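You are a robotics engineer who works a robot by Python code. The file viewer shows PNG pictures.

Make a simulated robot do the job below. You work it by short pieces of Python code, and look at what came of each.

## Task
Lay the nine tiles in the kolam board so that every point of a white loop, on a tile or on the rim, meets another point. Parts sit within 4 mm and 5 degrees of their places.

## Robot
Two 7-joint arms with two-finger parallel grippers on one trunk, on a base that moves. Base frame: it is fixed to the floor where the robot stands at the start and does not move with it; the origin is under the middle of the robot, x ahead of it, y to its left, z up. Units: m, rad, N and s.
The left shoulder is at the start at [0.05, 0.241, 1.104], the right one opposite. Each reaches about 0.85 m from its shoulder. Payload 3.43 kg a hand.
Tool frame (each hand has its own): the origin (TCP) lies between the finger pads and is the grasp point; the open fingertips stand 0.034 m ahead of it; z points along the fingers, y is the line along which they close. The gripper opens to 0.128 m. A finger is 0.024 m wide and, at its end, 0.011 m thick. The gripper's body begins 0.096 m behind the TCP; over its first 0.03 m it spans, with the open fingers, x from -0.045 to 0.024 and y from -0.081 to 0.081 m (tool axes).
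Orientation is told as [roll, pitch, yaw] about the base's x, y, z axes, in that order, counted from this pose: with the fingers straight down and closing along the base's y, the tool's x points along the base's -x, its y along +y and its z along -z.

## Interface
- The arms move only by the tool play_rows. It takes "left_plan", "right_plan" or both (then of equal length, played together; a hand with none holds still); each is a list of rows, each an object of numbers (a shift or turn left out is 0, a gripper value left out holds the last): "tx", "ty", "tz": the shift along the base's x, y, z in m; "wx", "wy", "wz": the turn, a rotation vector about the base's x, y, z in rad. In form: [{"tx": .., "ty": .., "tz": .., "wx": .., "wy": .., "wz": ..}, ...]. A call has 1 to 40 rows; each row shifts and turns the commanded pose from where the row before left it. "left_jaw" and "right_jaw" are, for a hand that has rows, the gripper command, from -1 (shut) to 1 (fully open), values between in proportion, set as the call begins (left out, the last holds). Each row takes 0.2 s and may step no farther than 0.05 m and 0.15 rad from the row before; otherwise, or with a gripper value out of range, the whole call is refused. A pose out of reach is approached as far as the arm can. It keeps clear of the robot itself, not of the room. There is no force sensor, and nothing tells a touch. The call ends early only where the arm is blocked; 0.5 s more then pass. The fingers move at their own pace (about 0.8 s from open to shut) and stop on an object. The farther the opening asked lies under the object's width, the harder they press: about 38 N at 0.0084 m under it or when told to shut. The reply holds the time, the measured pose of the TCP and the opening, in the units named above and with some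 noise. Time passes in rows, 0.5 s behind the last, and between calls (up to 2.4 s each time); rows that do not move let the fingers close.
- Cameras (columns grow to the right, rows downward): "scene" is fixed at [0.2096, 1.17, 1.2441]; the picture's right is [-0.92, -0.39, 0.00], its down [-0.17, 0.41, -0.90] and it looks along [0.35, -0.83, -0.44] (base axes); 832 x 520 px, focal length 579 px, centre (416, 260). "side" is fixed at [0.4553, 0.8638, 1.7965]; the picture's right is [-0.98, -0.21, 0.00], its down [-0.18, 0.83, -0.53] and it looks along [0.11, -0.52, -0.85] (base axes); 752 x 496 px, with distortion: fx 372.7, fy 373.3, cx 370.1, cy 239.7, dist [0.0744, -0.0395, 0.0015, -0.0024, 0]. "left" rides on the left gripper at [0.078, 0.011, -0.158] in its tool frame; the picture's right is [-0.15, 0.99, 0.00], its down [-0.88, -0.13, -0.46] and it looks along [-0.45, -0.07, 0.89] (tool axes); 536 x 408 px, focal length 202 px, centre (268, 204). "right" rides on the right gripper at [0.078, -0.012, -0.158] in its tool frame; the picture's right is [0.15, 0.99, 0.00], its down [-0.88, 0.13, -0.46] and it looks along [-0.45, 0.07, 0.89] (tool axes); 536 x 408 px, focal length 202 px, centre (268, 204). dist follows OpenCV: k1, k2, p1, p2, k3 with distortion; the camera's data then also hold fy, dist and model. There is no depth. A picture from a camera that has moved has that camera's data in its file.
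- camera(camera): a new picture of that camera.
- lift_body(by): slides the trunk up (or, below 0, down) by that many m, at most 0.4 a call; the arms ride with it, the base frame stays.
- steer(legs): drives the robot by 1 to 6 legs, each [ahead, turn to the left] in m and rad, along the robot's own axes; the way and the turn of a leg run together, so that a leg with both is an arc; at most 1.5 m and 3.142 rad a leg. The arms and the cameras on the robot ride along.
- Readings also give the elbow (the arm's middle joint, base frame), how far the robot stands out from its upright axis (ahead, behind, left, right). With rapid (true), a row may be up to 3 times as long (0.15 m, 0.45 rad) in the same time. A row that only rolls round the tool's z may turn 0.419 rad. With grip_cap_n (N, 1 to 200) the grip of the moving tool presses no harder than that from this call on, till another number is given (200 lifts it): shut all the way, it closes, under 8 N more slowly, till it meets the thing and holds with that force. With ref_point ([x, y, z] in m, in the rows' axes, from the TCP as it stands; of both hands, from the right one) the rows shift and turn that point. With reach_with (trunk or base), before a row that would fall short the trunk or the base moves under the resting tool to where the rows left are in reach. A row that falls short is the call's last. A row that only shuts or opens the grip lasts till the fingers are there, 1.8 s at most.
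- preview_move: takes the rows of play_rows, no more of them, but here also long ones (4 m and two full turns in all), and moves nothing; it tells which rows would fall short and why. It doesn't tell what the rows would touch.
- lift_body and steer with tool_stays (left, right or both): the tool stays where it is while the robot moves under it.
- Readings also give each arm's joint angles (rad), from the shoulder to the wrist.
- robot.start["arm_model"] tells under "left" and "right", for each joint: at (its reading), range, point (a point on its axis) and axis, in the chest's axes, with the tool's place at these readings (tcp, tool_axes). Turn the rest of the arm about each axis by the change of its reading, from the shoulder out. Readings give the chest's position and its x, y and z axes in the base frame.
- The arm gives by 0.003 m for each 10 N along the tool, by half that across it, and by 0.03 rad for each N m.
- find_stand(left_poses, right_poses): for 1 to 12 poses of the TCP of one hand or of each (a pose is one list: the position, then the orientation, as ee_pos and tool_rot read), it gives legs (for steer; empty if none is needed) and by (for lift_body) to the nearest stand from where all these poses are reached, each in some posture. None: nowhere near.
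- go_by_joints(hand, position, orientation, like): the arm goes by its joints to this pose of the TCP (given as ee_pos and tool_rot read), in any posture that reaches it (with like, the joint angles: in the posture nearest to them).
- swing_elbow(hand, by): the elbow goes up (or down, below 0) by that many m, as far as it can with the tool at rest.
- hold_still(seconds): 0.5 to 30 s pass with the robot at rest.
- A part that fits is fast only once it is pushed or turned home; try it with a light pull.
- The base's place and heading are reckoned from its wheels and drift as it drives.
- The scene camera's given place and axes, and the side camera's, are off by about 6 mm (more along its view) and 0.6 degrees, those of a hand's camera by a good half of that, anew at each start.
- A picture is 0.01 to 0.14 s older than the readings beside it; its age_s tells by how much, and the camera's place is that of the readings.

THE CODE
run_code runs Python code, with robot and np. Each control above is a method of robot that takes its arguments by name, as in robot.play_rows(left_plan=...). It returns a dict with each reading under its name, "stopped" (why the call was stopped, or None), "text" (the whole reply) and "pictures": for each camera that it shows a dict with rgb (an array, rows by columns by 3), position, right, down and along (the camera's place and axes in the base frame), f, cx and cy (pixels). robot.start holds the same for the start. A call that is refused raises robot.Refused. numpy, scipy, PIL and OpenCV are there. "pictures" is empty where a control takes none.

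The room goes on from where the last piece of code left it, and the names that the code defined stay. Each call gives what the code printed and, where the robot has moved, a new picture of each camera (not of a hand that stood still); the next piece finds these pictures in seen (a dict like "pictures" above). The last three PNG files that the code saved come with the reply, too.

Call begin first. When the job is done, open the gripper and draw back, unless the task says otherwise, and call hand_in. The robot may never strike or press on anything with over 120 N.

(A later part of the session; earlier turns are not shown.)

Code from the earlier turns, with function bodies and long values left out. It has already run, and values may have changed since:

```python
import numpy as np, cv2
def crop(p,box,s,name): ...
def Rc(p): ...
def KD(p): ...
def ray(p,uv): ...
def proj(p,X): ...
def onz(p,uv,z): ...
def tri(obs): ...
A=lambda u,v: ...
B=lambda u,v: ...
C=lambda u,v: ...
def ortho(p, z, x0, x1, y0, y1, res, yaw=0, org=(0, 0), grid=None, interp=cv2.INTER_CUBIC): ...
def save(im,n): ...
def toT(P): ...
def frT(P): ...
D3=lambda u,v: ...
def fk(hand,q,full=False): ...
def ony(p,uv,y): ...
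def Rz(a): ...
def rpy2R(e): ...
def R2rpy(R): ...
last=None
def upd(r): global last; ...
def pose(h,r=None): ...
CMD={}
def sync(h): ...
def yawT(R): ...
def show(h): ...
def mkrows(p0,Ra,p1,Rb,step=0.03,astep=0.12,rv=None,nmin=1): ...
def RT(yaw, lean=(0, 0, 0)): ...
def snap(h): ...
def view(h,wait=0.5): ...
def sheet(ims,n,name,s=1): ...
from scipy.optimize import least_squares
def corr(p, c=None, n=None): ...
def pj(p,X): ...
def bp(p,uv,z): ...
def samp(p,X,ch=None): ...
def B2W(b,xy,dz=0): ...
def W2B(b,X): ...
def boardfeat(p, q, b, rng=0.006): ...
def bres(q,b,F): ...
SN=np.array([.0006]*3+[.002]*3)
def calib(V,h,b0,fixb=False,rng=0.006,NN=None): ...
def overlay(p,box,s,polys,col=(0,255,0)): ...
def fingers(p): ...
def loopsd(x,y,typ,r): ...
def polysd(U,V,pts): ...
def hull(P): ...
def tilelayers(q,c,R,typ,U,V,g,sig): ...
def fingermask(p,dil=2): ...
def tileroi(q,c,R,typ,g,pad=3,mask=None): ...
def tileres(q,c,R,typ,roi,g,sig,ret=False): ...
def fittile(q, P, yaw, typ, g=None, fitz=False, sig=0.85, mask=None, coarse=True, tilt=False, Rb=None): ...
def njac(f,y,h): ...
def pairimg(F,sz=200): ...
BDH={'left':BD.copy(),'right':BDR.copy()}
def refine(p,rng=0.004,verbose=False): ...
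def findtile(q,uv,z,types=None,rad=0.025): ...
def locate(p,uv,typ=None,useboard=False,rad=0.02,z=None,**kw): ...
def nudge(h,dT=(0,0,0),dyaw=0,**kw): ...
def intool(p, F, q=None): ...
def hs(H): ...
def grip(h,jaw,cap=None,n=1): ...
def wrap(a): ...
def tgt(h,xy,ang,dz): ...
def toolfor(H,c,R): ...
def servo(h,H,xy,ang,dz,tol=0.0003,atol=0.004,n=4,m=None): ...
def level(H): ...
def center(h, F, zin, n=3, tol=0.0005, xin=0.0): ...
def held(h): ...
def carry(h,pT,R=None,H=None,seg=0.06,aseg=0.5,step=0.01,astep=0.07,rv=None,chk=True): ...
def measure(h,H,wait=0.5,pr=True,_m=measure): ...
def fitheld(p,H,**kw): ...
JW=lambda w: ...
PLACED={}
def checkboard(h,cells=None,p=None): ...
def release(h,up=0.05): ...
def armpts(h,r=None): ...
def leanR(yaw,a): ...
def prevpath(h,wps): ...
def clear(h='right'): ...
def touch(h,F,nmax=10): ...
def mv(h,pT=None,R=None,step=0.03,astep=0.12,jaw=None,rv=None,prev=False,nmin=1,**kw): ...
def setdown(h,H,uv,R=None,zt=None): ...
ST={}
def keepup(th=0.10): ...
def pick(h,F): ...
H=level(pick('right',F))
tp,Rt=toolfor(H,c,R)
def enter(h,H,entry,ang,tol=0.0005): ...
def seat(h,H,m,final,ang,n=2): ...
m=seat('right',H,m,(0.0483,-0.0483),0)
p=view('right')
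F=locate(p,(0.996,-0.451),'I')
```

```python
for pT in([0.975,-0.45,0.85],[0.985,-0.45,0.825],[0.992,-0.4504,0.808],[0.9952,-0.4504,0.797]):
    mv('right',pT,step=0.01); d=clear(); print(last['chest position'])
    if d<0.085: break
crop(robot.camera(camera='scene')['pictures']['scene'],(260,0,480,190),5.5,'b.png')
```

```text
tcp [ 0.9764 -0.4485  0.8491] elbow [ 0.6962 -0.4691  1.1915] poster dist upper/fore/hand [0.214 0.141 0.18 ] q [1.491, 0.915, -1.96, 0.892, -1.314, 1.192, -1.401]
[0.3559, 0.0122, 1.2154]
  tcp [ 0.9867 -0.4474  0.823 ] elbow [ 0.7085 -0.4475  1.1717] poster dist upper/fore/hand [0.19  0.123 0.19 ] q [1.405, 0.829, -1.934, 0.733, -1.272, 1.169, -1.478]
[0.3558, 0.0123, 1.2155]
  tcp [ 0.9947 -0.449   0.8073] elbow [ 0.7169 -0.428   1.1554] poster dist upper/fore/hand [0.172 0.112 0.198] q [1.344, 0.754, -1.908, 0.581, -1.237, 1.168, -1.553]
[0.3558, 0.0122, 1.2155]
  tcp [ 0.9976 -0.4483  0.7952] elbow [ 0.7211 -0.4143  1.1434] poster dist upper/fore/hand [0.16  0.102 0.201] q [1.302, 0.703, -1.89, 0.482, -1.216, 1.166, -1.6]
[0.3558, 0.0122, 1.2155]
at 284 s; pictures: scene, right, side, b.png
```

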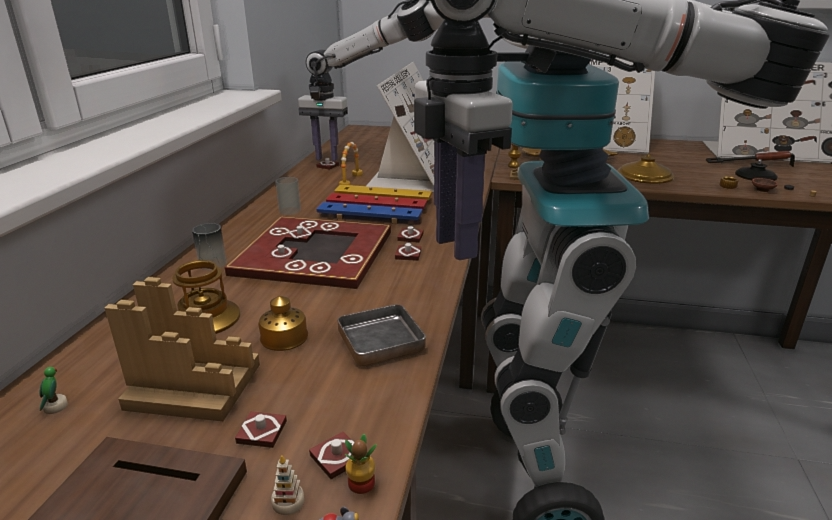

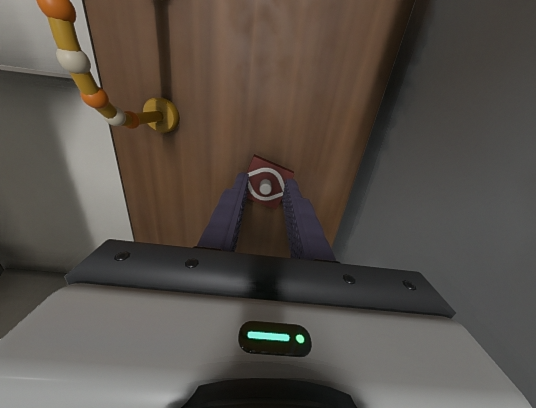

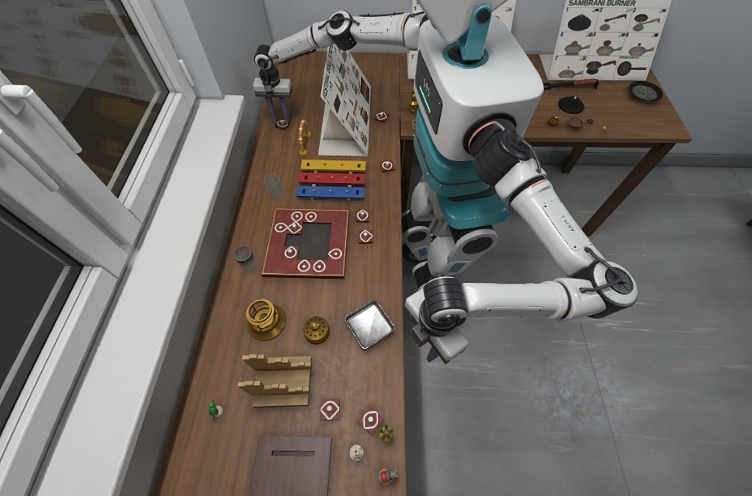

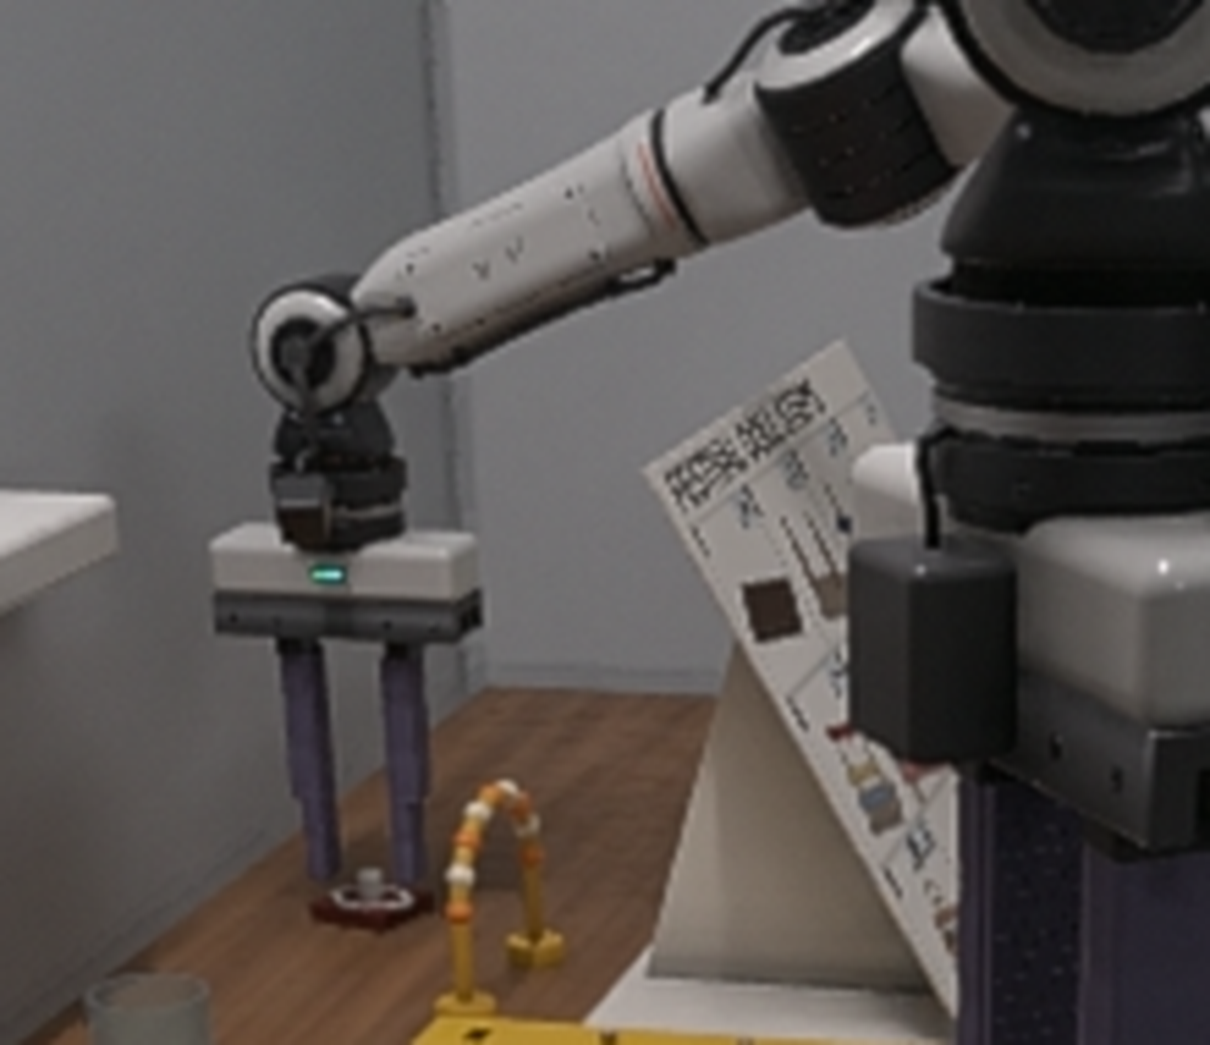

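```python
H=level(pick('right',F)); clear()
carry('right',[0.985,-0.45,0.805],H=H); carry('right',[0.958,-0.43,0.82],H=H); keepup()
carry('right',[0.958,-0.35,0.822],H=H); keepup()
carry('right',[0.955,-0.23,0.824],H=H); keepup()
carry('right',[0.875,-0.16,0.83],H=H); keepup()
carry('right',[0.76,-0.02,0.828],RT(-1.3),H=H); clear()
prevpath('right',[([0.655,0.17,0.82],RT(-1.3)),([0.655,0.17,0.785],RT(-1.3))])
```

```text
in tool [-2.53 -0.31 47.43] rot [ 1.8379  0.0031 -0.0031] rms 8.3
in tool [ 0.9   0.54 39.6 ] rot [ 1.839   0.0018 -0.0006] rms 7.6
in tool [ 0.96  0.49 39.69] rot [ 1.8402  0.0019 -0.0004] rms 7.6
in tool [-0.24  0.69 36.84] rot [ 1.837   0.0035 -0.0027] rms 7.8
in tool [-0.56 -0.18 37.09] rot [ 1.8383  0.002  -0.0017] rms 8.2
gripped 0.0111 in tool [-0.77  0.02 37.72] rot [ 1.8357  0.002  -0.0017]
lifted 0.0111 in tool [-0.82  0.03 37.85] rot [ 1.8352  0.002  -0.0017]
  tcp [ 0.9972 -0.4509  0.7887] elbow [ 0.722  -0.4093  1.1375] poster dist upper/fore/hand [0.154 0.096 0.201] q [1.281, 0.684, -1.881, 0.438, -1.21, 1.164, -1.625]
   0.0111 in tool [-0.83  0.03 37.84] rot [ 1.8358  0.     -0.    ] rms 7.6
   0.0111 in tool [-0.81  0.03 37.78] rot [ 1.836  0.    -0.   ] rms 7.4
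  tcp [ 0.9599 -0.4299  0.8182] elbow [ 0.6916 -0.4736  1.1821] poster dist upper/fore/hand [0.208 0.116 0.163] q [1.442, 0.932, -1.962, 0.997, -1.358, 1.117, -1.307]
   0.0111 in tool [-0.82  0.03 37.77] rot [ 1.8364  0.     -0.    ] rms 7.0
   0.0111 in tool [-0.83  0.04 37.81] rot [ 1.8358  0.     -0.    ] rms 7.0
  tcp [ 0.9603 -0.3487  0.8203] elbow [ 0.7111 -0.4475  1.1913] poster dist upper/fore/hand [0.207 0.125 0.164] q [1.504, 0.829, -2.037, 1.114, -1.372, 1.093, -1.093]
   0.0111 in tool [-0.81  0.03 37.75] rot [ 1.8359  0.     -0.    ] rms 7.5
   0.0111 in tool [-0.75  0.04 37.59] rot [ 1.8363  0.     -0.    ] rms 7.9
   0.0111 in tool [-0.81  0.04 37.77] rot [ 1.8356  0.     -0.    ] rms 7.8
  tcp [ 0.9566 -0.2271  0.8223] elbow [ 0.7401 -0.3887  1.1888] poster dist upper/fore/hand [0.194 0.13  0.17 ] q [1.503, 0.618, -2.012, 1.15, -1.415, 1.114, -0.833]
   0.0111 in tool [-0.86  0.05 37.94] rot [ 1.8322  0.     -0.    ] rms 9.7
   0.0111 in tool [-0.85  0.01 37.91] rot [ 1.8403  0.     -0.    ] rms 8.6
  tcp [ 0.8788 -0.1582  0.8278] elbow [ 0.7419 -0.3862  1.2031] poster dist upper/fore/hand [0.208 0.123 0.15 ] q [1.56, 0.609, -2.049, 1.513, -1.552, 1.089, -0.438]
   0.0111 in tool [-0.92  0.09 37.97] rot [ 1.8434  0.     -0.    ] rms 9.1
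   0.0111 in tool [-0.81  0.05 37.73] rot [ 1.8385  0.     -0.    ] rms 8.4
   0.0111 in tool [-0.96  0.03 38.22] rot [ 1.8359  0.     -0.    ] rms 8.3
   0.0111 in tool [-0.96  0.02 38.23] rot [ 1.8352  0.     -0.    ] rms 8.8
  tcp [ 0.7616 -0.0176  0.8263] elbow [ 0.7602 -0.2852  1.1967] poster dist upper/fore/hand [0.197 0.176 0.266] q [1.527, 0.276, -2.025, 1.679, -1.674, 1.119, -0.202]
6 right hand would fall short: row 5 (row 5: the arm would meet the robot's body; short by 0.009 m and 0.0 rad; the last pose is in reach with the trunk moved by -0.05 m; with reach_with the robot looks for a place from which the rows are in reach)
at 310 s; pictures: scene, right, side
```

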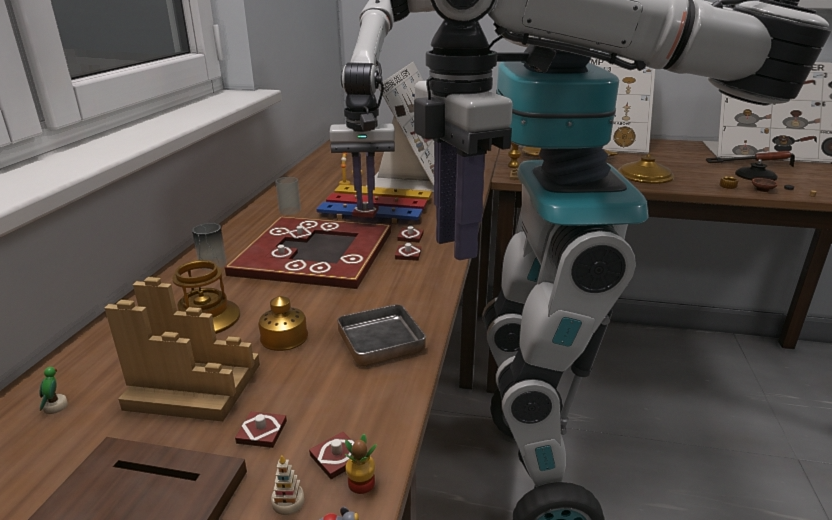

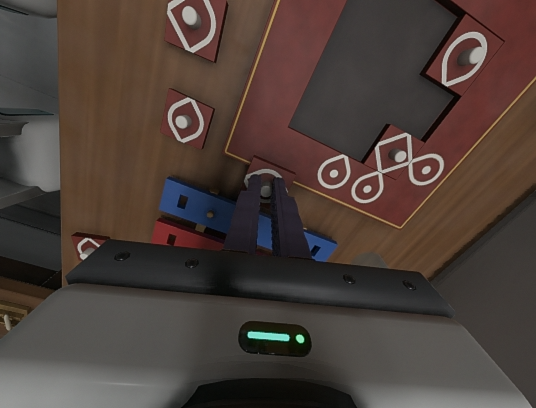

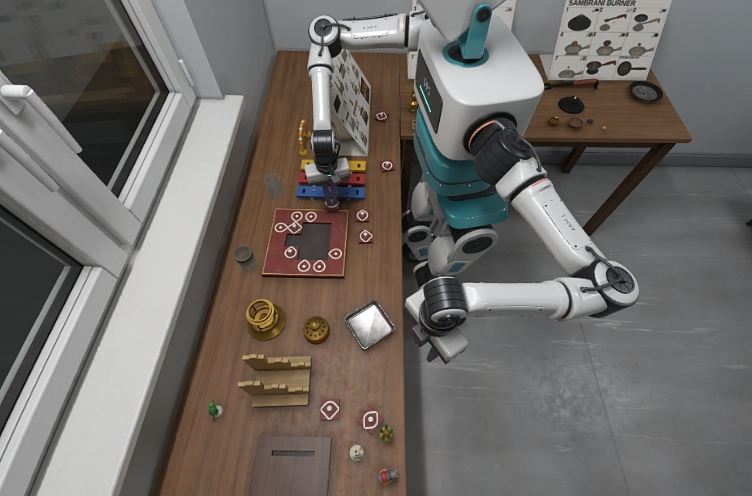

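```python
prevpath('right',[([0.605,-0.065,0.82],RT(-1.3)),([0.605,-0.065,0.784],RT(-1.3))])
r=robot.preview_move(right_plan=mkrows(*CMD['right'],frT(np.array([0.605,-0.065,0.784])),RT(-1.3),0.03))
if 'every row' in r['text']:
    carry('right',[0.67,-0.05,0.826],H=H)
    ST['T6']=setdown('right',H,(0.605,-0.065))
```

```text
5 every row is in reach
   0.0111 in tool [-1.22  0.04 39.05] rot [ 1.8321  0.     -0.    ] rms 8.9
   0.0111 in tool [-1.13  0.06 38.69] rot [ 1.8342  0.     -0.    ] rms 8.1
   0.0111 in tool [-1.01  0.07 38.32] rot [1.8336 0.     0.    ] rms 8.2
   0.0111 in tool [-1.05  0.09 38.49] rot [ 1.8332  0.     -0.    ] rms 8.3
above table 2.2 mm [ 0.6026 -0.0636  0.7514]
above table 1.2 mm [ 0.6061 -0.0637  0.7504]
above table -0.1 mm
w 0.0241
tile [('I', 0.9)] [ 0.6051 -0.0626  0.7492] yaw 0.0076 rms 7.0
at 323 s; pictures: scene, right, side
```

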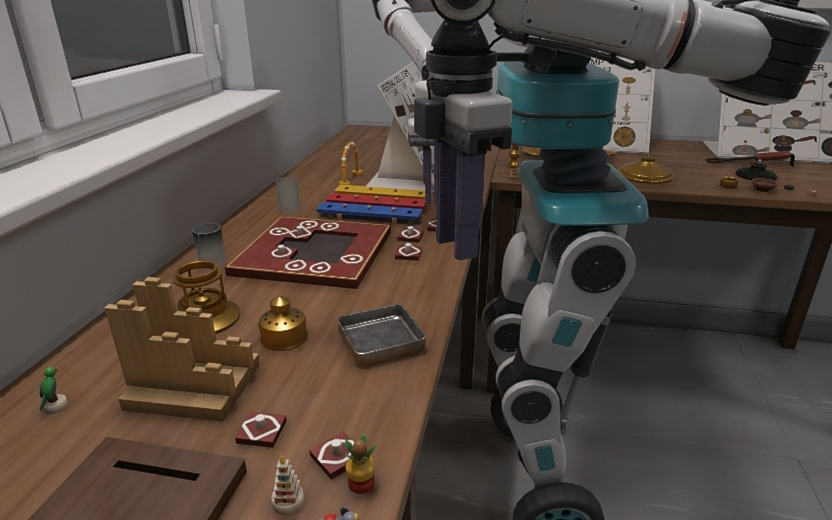

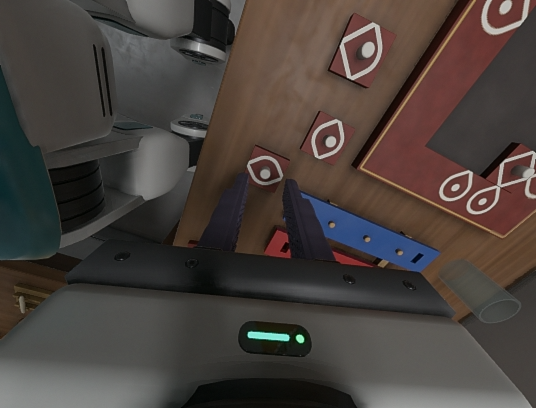

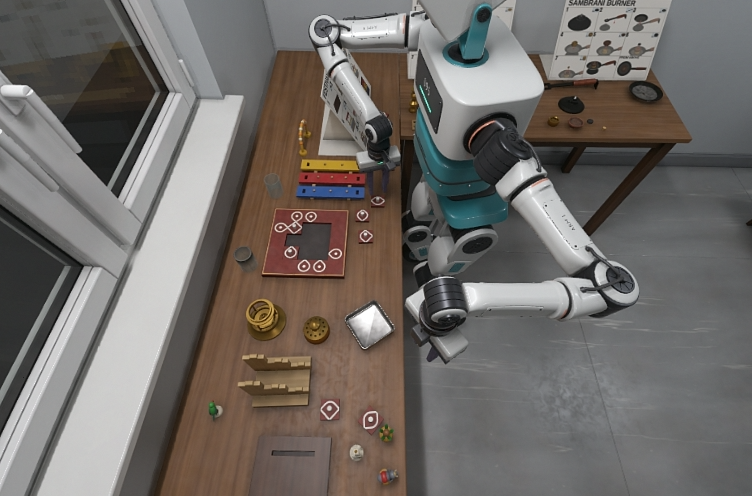

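```python
mv('right',[0.63,-0.10,0.88]); p=view('right'); F3=locate(p,(0.576,-0.226)); clear()
for yw in(-1.3,-1.57,-2.2,-3.0):
    print(yw); prevpath('right',[([0.62,-0.18,0.88],RT(yw)),([F3['T'][0],F3['T'][1],0.84],RT(yw)),([F3['T'][0],F3['T'][1],0.784],RT(yw))])
for yw in(-1.57,-0.4):
    print(yw); prevpath('right',[([0.63,-0.3,0.88],RT(-1.57)),([0.60,-0.505,0.86],RT(yw)),([0.60,-0.505,0.784],RT(yw))])
```

```text
tile [('1', 0.71), ('L', 0.69), ('0', 0.6)] [ 0.5711 -0.233   0.7492] yaw 1.8074 rms 4.8
  tcp [ 0.6298 -0.0984  0.8783] elbow [ 0.7523 -0.3448  1.2339] poster dist upper/fore/hand [0.235 0.209 0.203] q [1.66, 0.468, -2.079, 2.327, -1.841, 1.182, 0.253]
-1.3
6 right hand would fall short: row 3, 4 (row 3: joint 4 at its end (1 is at the shoulder); short by 0.041 m and 0.0 rad; another posture of the arm reaches the last pose; with reach_with the robot looks for a place from which the rows are in reach)
-1.57
6 right hand would fall short: row 3, 4 (row 3: joint 4 at its end (1 is at the shoulder); short by 0.041 m and 0.0 rad; another posture of the arm reaches the last pose; with reach_with the robot looks for a place from which the rows are in reach)
-2.2
8 right hand would fall short: row 5, 6, 7 (row 5: joint 4 at its end (1 is at the shoulder); short by 0.039 m and 0.0 rad; another posture of the arm reaches the last pose; with reach_with the robot looks for a place from which the rows are in reach)
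-3.0
10 right hand would fall short: row 7, 8, 9 (row 7: joint 4 at its end (1 is at the shoulder); short by 0.04 m and 0.0 rad; another posture of the arm reaches the last pose; with reach_with the robot looks for a place from which the rows are in reach)
-1.57
11 right hand would fall short: row 3, 4, 5, 6, 7, 8, 9 (row 3: joint 4 at its end (1 is at the shoulder); short by 0.049 m and 0.07 rad; another posture of the arm reaches the last pose; with reach_with the robot looks for a place from which the rows are in reach)
-0.4
11 right hand would fall short: row 3, 4, 5, 6, 7, 8, 9 (row 3: joint 4 at its end (1 is at the shoulder); short by 0.049 m and 0.07 rad; another posture of the arm reaches the last pose; with reach_with the robot looks for a place from which the rows are in reach)
at 324 s; pictures: scene, right, side
```

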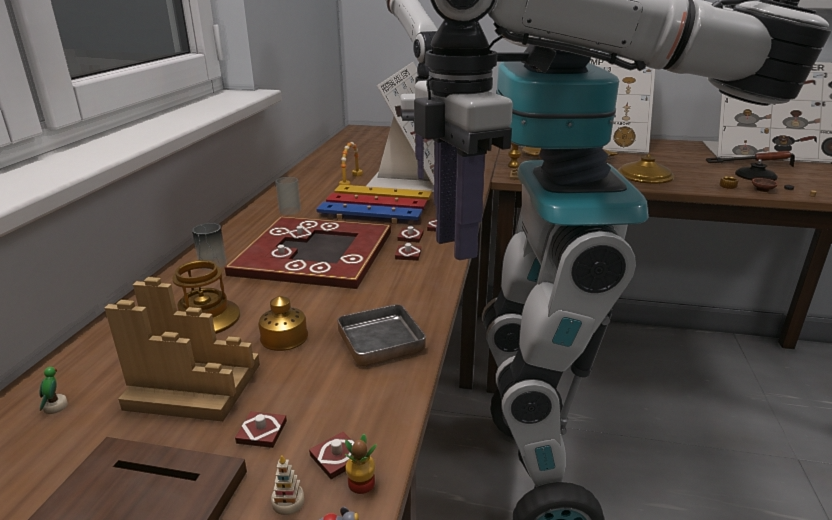

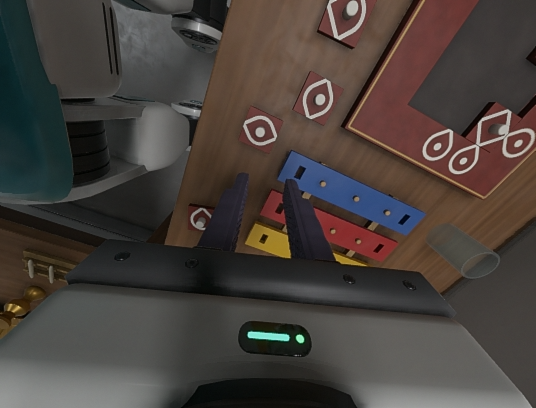

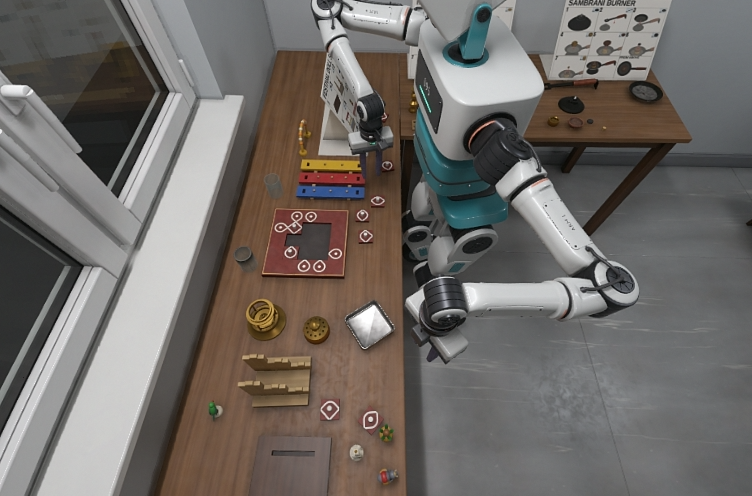

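```python
mv('right',[0.72,-0.02,0.90],RT(-1.57))
r=upd(robot.steer(legs=[[-0.065,0]])); print(r['robot x, y, heading']); upd(robot.hold_still(seconds=1.0)); sync('left'); sync('right'); show('right'); show('left')
def reboard(h,V,rng=0.006):
    b0=BDH[h].copy(); b=b0.copy(); NN=np.zeros((len(V),6))
    for rg in(rng,0.003):
        Fs=[boardfeat(p,corr(p,None,n),b,rg) for p,n in zip(V,NN)]
        def res(x):
            bb=b0.copy(); bb[:4]+=x[:4]; r=[x[:4]/[.01,.01,.0003,.02]]
            for i,(p,F) in enumerate(zip(V,Fs)):
                n=x[4+6*i:10+6*i]; r+=[n/SN,bres(corr(p,None,n),bb,F)]
            return np.concatenate(r)
        x=least_squares(res,np.r_[b[:4]-b0[:4],NN.ravel()],loss='soft_l1',x_scale=1e-3).x; b=b0.copy(); b[:4]+=x[:4]; NN=x[4:].reshape(-1,6)
    print('board shift',np.round(x[:4]*1e3,2),[(len(F[0]),len(F[1])) for F in Fs]); 
    d=x[:4].copy(); d[2]=0
    for k in BDH: BDH[k][:4]+=d
mv('right',[0.76,0.05,0.88],RT(-1.57)); V=[view('right')]
mv('right',[0.76,0.05,0.86],RT(-0.8)); V.append(view('right'))
reboard('right',V); p=checkboard('right',p=V[0])
for yw in(-1.34,):
    prevpath('right',[([0.62,-0.18,0.84],RT(yw)),([0.572,-0.232,0.815],RT(yw)),([0.572,-0.232,0.784],RT(yw)),([0.572,-0.232,0.815],RT(yw)),([0.785,0.064,0.82],RT(-1.57)),([0.785,0.064,0.79],RT(-1.57))])
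    prevpath('right',[([0.62,-0.18,0.84],RT(yw)),([0.60,-0.3,0.815],RT(-1.57)),([0.60,-0.505,0.815],RT(-1.57)),([0.60,-0.505,0.784],RT(-1.57))])
```

```text
[0.2934, -0.0134, 0.397]
right T [ 0.6563 -0.0327  0.8968] rp [0.    0.001] yawT -1.562 w 0.036 q [1.662, 0.321, -1.943, 1.902, -1.6, 1.216, 0.199] el [ 0.6962 -0.3104  1.2382] chestz 1.2178
left T [0.436  0.5049 0.9996] rp [-0.002  0.   ] yawT 0.599 w 0.0365 q [1.977, 1.93, -1.798, 2.012, -1.63, 1.77, -2.656] el [0.1435 0.4518 1.1745] chestz 1.2178
board shift [-0.6   0.07  0.13  0.64] [(6, 33), (5, 40)]
(0, 0) 1 [48.43 48.08] ang 0.0033 rms 10.8
(0, 2) 4 [ 48.6 -48.4] ang 0.0042 rms 18.6
(6, 33, 0.25) [-0.1 -0.3 -0.2  0.5 -0.3 -0. ]
19 every row is in reach
15 every row is in reach
at 332 s; pictures: scene, right, left, side, board.png
```

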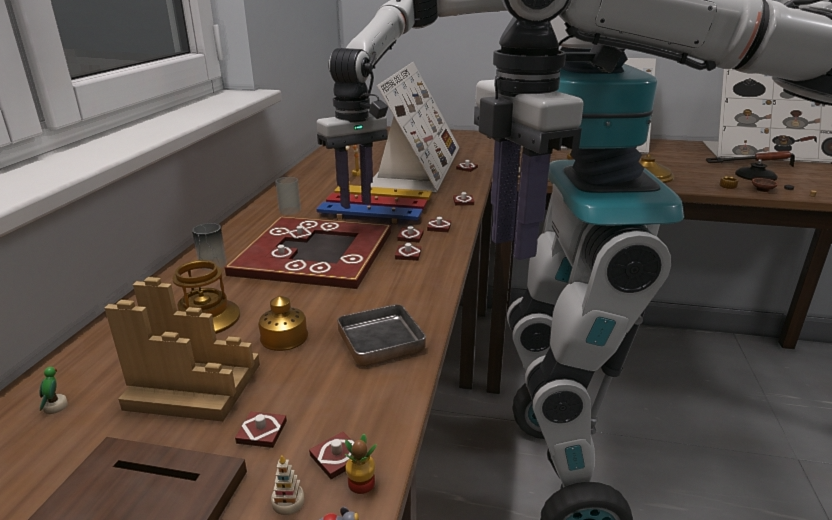

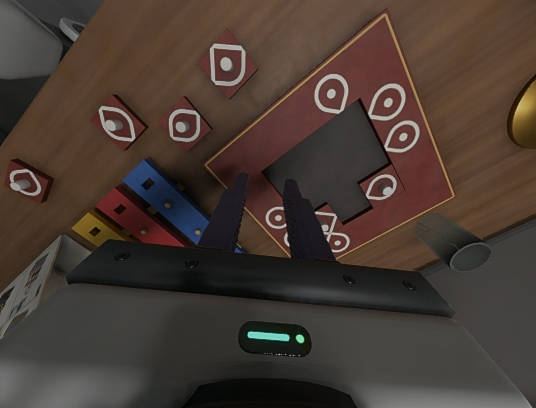

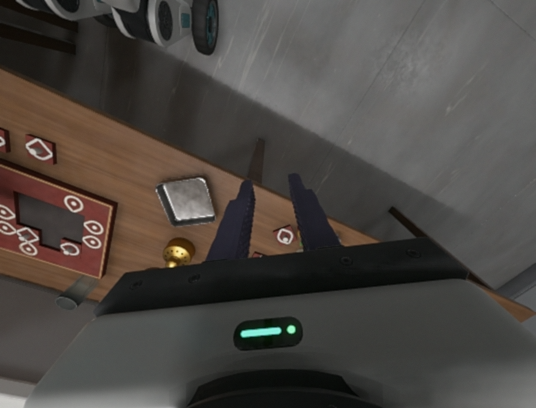

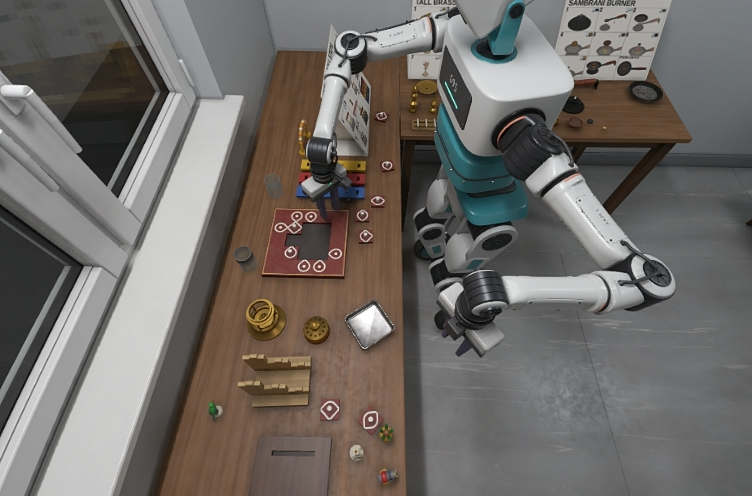

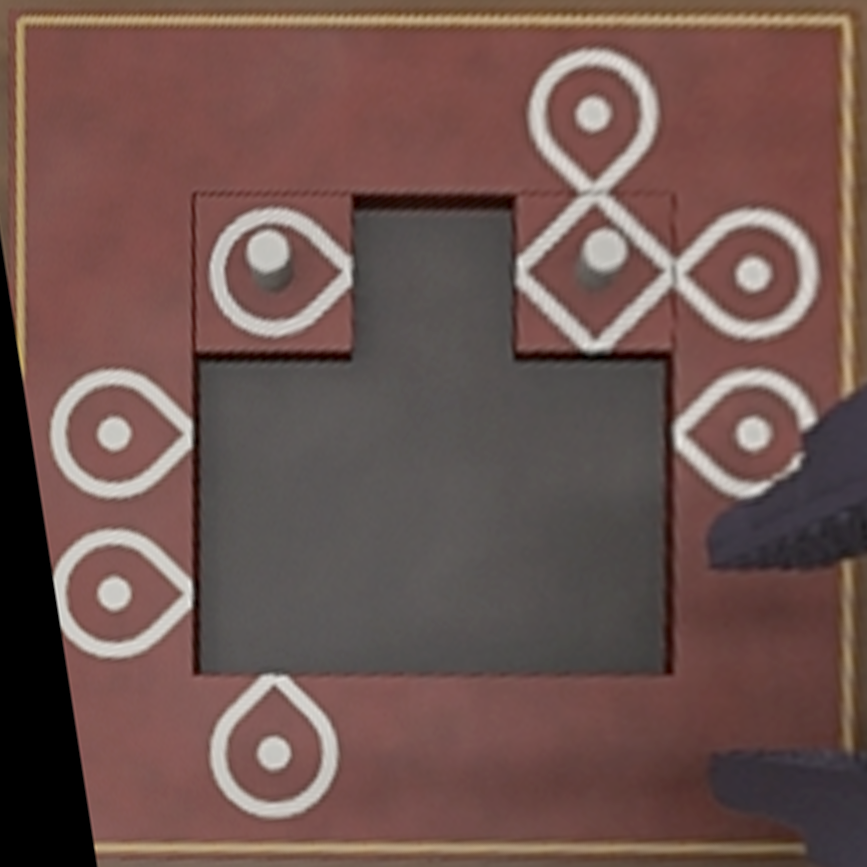

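```python
mv('right',[0.64,-0.12,0.85],RT(-1.34)); clear()
mv('right',[0.572,-0.232,0.82],step=0.02); clear()
p=view('right'); F=locate(p,(0.572,-0.232)); assert F['typ']=='1'
mv('right',[F['T'][0],F['T'][1],0.797],step=0.008); clear()
H=level(pick('right',F)); clear()
carry('right',[0.574,-0.228,0.82],H=H)
carry('right',[0.66,-0.10,0.828],H=H); clear()
c,R=tgt('right',(-0.0465,-0.0465),np.pi/2,0.03); tp,Rt=toolfor(H,c,R); print(toT(tp),yawT(Rt))
carry('right',toT(tp),Rt,H=H); clear()
m=measure('right',H); save(pairimg(m['F'],300),'a.png')
```

```text
tcp [ 0.64   -0.1177  0.8499] elbow [ 0.6795 -0.3887  1.2111] poster dist upper/fore/hand [0.239 0.202 0.176] q [1.59, 0.574, -2.058, 2.11, -1.819, 1.155, -0.007]
  tcp [ 0.5723 -0.2296  0.8207] elbow [ 0.6129 -0.5007  1.1813] poster dist upper/fore/hand [0.256 0.227 0.118] q [1.445, 0.986, -2.176, 2.417, -2.19, 1.18, -0.012]
tile [('1', 0.89), ('L', 0.78), ('I', 0.77)] [ 0.5711 -0.232   0.7492] yaw 1.8064 rms 8.0
  tcp [ 0.5713 -0.2294  0.7986] elbow [ 0.616  -0.4948  1.1691] poster dist upper/fore/hand [0.246 0.216 0.109] q [1.386, 0.958, -2.19, 2.365, -2.246, 1.147, 0.0]
in tool [-0.98 -2.06 49.39] rot [ 3.1318 -0.0012  0.0035] rms 7.9
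in tool [ 1.38  0.19 39.47] rot [ 3.1335 -0.0028  0.0018] rms 8.4
in tool [ 1.41  0.15 39.52] rot [ 3.1309 -0.0028  0.0019] rms 9.0
in tool [-0.71  1.16 36.64] rot [ 3.1312 -0.0008  0.0034] rms 8.1
in tool [ 0.33  0.08 36.67] rot [ 3.1312 -0.0024  0.002 ] rms 8.6
gripped 0.0109 in tool [-0.22  0.09 38.31] rot [ 3.1287 -0.0024  0.002 ]
lifted 0.0109 in tool [-0.28  0.11 38.52] rot [ 3.1282 -0.0024  0.002 ]
  tcp [ 0.57   -0.2309  0.7895] elbow [ 0.615  -0.4947  1.1637] poster dist upper/fore/hand [0.243 0.213 0.105] q [1.358, 0.956, -2.194, 2.347, -2.274, 1.133, 0.002]
   0.0109 in tool [-0.37  0.15 38.88] rot [ 3.1267  0.     -0.    ] rms 9.9
   0.0109 in tool [-0.41  0.17 39.07] rot [ 3.126  0.    -0.   ] rms 8.4
   0.0109 in tool [-0.59  0.19 39.65] rot [ 3.1249  0.     -0.    ] rms 9.1
   0.0109 in tool [-0.4   0.12 39.09] rot [ 3.1296  0.     -0.    ] rms 9.4
  tcp [ 0.6591 -0.0975  0.8274] elbow [ 0.6803 -0.3768  1.1738] poster dist upper/fore/hand [0.207 0.178 0.188] q [1.449, 0.534, -1.95, 1.972, -1.855, 1.211, -0.082]
[0.7856 0.0663 0.824 ] -1.5880843117706096
   0.0109 in tool [-0.34  0.11 38.77] rot [ 3.127  0.    -0.   ] rms 8.2
   0.0109 in tool [-0.4   0.12 38.86] rot [ 3.128  0.    -0.   ] rms 8.7
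   0.0109 in tool [-0.01  0.1  37.64] rot [ 3.1267  0.     -0.    ] rms 7.3
   0.0109 in tool [ 0.11 -0.02 37.3 ] rot [ 3.1309  0.     -0.    ] rms 7.1
  tcp [0.7837 0.0682 0.8228] elbow [ 0.6708 -0.1967  1.1468] poster dist upper/fore/hand [0.21  0.209 0.351] q [1.361, -0.054, -1.796, 0.944, -1.616, 1.274, -0.319]
xy mm [-48.61 -45.66] dz 28.41 ang -0.0014 tilt [-0.0006 -0.0047] (5, 30, 0.25) rms 6.9 in tool [ 0.31 -0.05 36.67] rot [ 3.1305  0.     -0.    ]
at 359 s; pictures: scene, right, side, a.png
```

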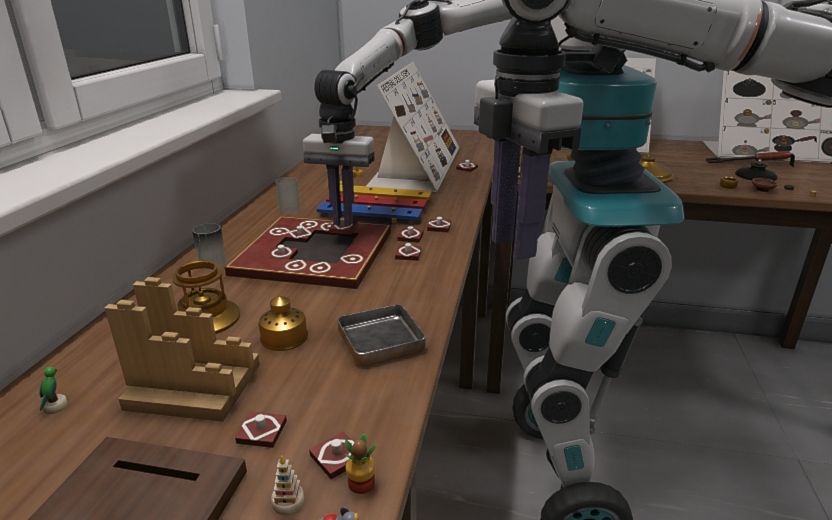

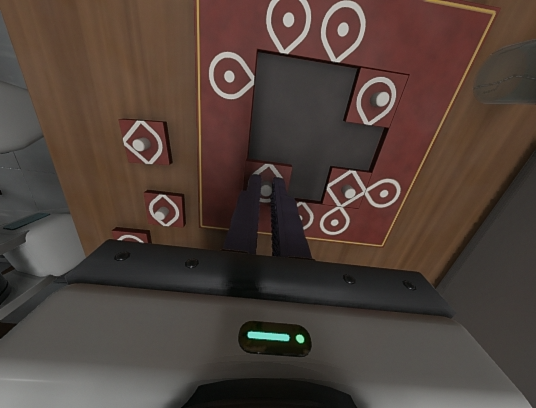

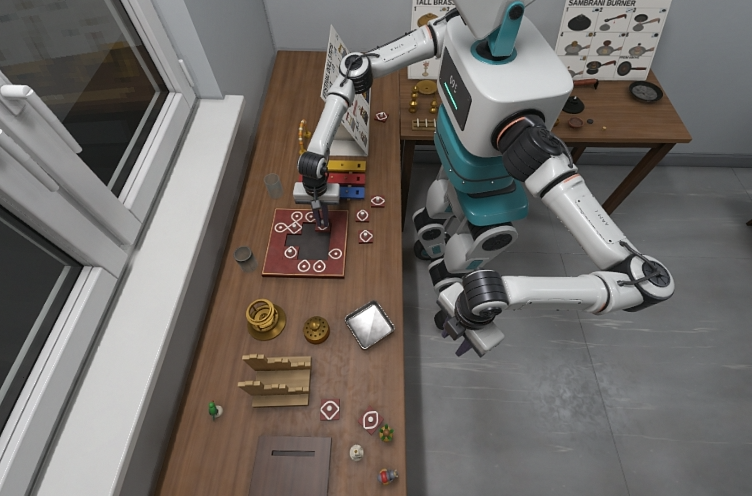

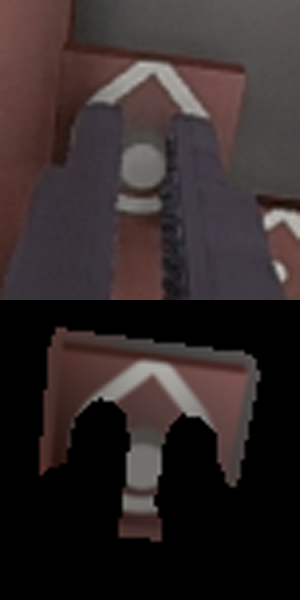

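```python
m=enter('right',H,(-0.0465,-0.0465),np.pi/2)
m=seat('right',H,m,(-0.0483,-0.0483),np.pi/2)
assert m['dz']<0.0014
release('right'); PLACED[(2,2)]=((-0.048,-0.048),np.pi/2,'1'); p=checkboard('right')
```

```text
xy mm [-47.97 -45.42] dz 12.73 ang -0.0035 tilt [-0.0012 -0.0056] (4, 28, 0.25) rms 7.3 in tool [ 0.32 -0.1  36.67] rot [ 3.1325  0.     -0.    ]
xy mm [-46.88 -46.24] dz 12.42 ang -0.0044 tilt [-0.0012 -0.0053] (4, 28, 0.23) rms 7.8 in tool [ 0.32 -0.11 36.67] rot [ 3.1334  0.     -0.    ]
xy mm [-46.71 -46.32] dz 8.19 ang -0.0038 tilt [-0.0005 -0.0053] (4, 28, 0.26) rms 6.6 in tool [ 0.32 -0.1  36.67] rot [ 3.1331  0.     -0.    ]
xy mm [-46.73 -45.99] dz 2.63 ang -0.0040 tilt [-0.0001 -0.0055] (3, 28, 0.23) rms 7.4 in tool [ 0.31 -0.09 36.67] rot [ 3.133  0.    -0.   ]
xy mm [-48.26 -48.47] dz 1.29 ang -0.0012 tilt [-0.0011 -0.0007] (3, 28, 0.23) rms 7.3 in tool [ 0.33 -0.12 36.67] rot [ 3.135  0.    -0.   ]
xy mm [-48.39 -48.47] dz 0.99 ang -0.0012 tilt [-0.0009 -0.0005] (3, 28, 0.23) rms 7.1 in tool [ 0.33 -0.14 36.67] rot [ 3.1349  0.     -0.    ]
xy mm [-48.41 -48.41] dz 0.20 ang -0.0015 tilt [-0.0009 -0.0003] (3, 28, 0.25) rms 7.5 in tool [ 0.33 -0.12 36.67] rot [ 3.1348  0.     -0.    ]
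xy mm [-47.64 -48.18] dz 0.18 ang -0.0002 tilt [-0.0003 -0.0005] (3, 28, 0.25) rms 7.5 in tool [ 0.31 -0.12 36.67] rot [ 3.1341  0.     -0.    ]
w 0.024
(0, 0) 1 [48.5  48.13] ang 0.0054 rms 10.3
(0, 2) 4 [ 48.58 -48.38] ang 0.0017 rms 17.4
(2, 2) 1 [-47.65 -48.24] ang -0.0010 rms 7.4
(5, 31, 0.21) [-2.2 -0.3 -0.1 -0.2 -0.2 -0.3]
at 373 s; pictures: scene, right, side, board.png
```

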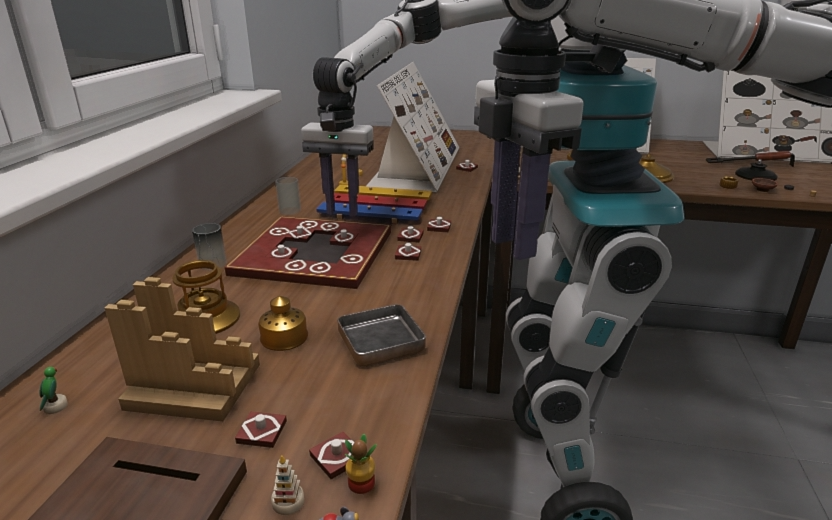

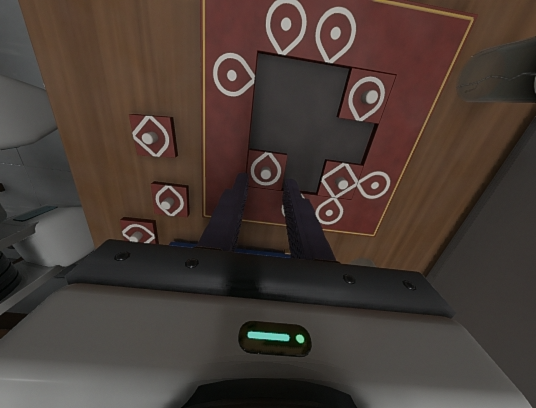

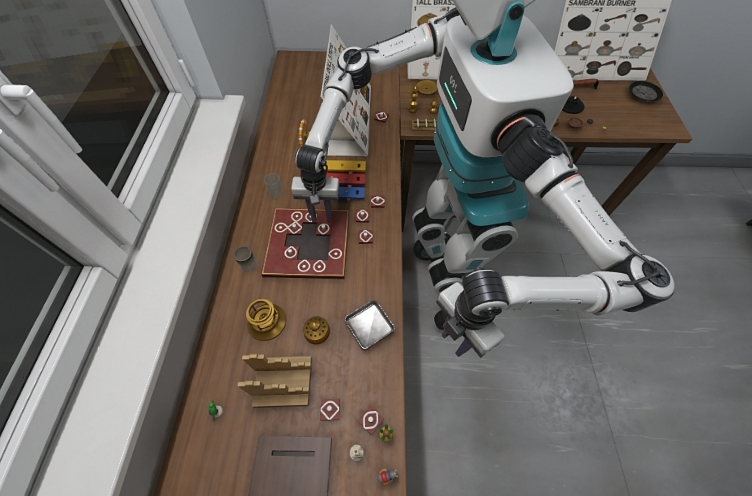

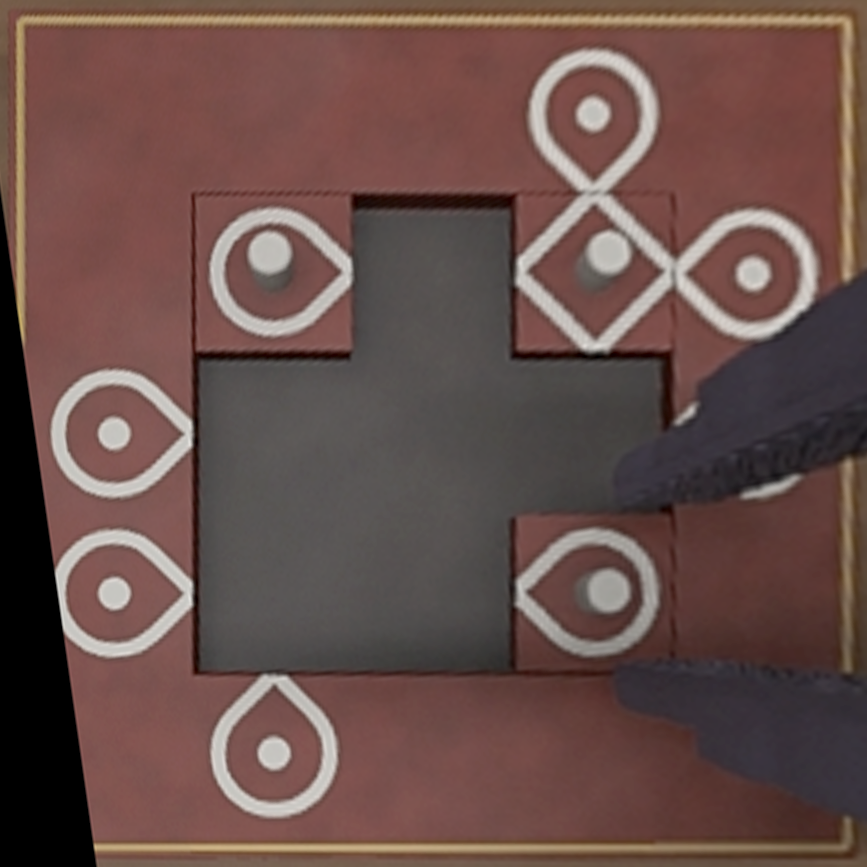

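```python
mv('right',[0.64,-0.12,0.85],RT(-1.4)); clear()
for pT in([0.595,-0.24,0.825],[0.595,-0.32,0.82],[0.595,-0.40,0.82],[0.595,-0.46,0.825]):
    mv('right',pT,step=0.02); d=clear()
    if d<0.09: break
p=view('right'); F=locate(p,(0.597,-0.507))
crop(robot.camera(camera='side')['pictures']['side'],(300,0,520,200),5,'b.png')
```

```text
tcp [ 0.6386 -0.1193  0.8484] elbow [ 0.675  -0.4014  1.186 ] poster dist upper/fore/hand [0.22  0.194 0.175] q [1.478, 0.618, -1.951, 2.115, -1.874, 1.239, 0.033]
  tcp [ 0.5939 -0.2383  0.8246] elbow [ 0.6069 -0.5104  1.187 ] poster dist upper/fore/hand [0.265 0.21  0.099] q [1.482, 1.026, -2.152, 2.377, -2.11, 1.173, -0.063]
  tcp [ 0.5928 -0.3176  0.8165] elbow [ 0.5213 -0.5715  1.1957] poster dist upper/fore/hand [0.336 0.202 0.085] q [1.388, 1.363, -2.126, 2.363, -2.168, 1.114, -0.384]
  tcp [ 0.5937 -0.3964  0.8193] elbow [ 0.433  -0.6003  1.2067] poster dist upper/fore/hand [0.417 0.202 0.085] q [1.37, 1.674, -2.054, 2.318, -2.061, 1.075, -0.771]
  tcp [ 0.5929 -0.4565  0.8244] elbow [ 0.381  -0.6049  1.2137] poster dist upper/fore/hand [0.462 0.206 0.089] q [1.389, 1.843, -2.019, 2.234, -1.95, 1.059, -1.058]
tile [('4', 0.7), ('3', 0.69), ('I', 0.6)] [ 0.5918 -0.5055  0.7492] yaw 1.2100 rms 6.5
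at 381 s; pictures: scene, right, side, b.png
```

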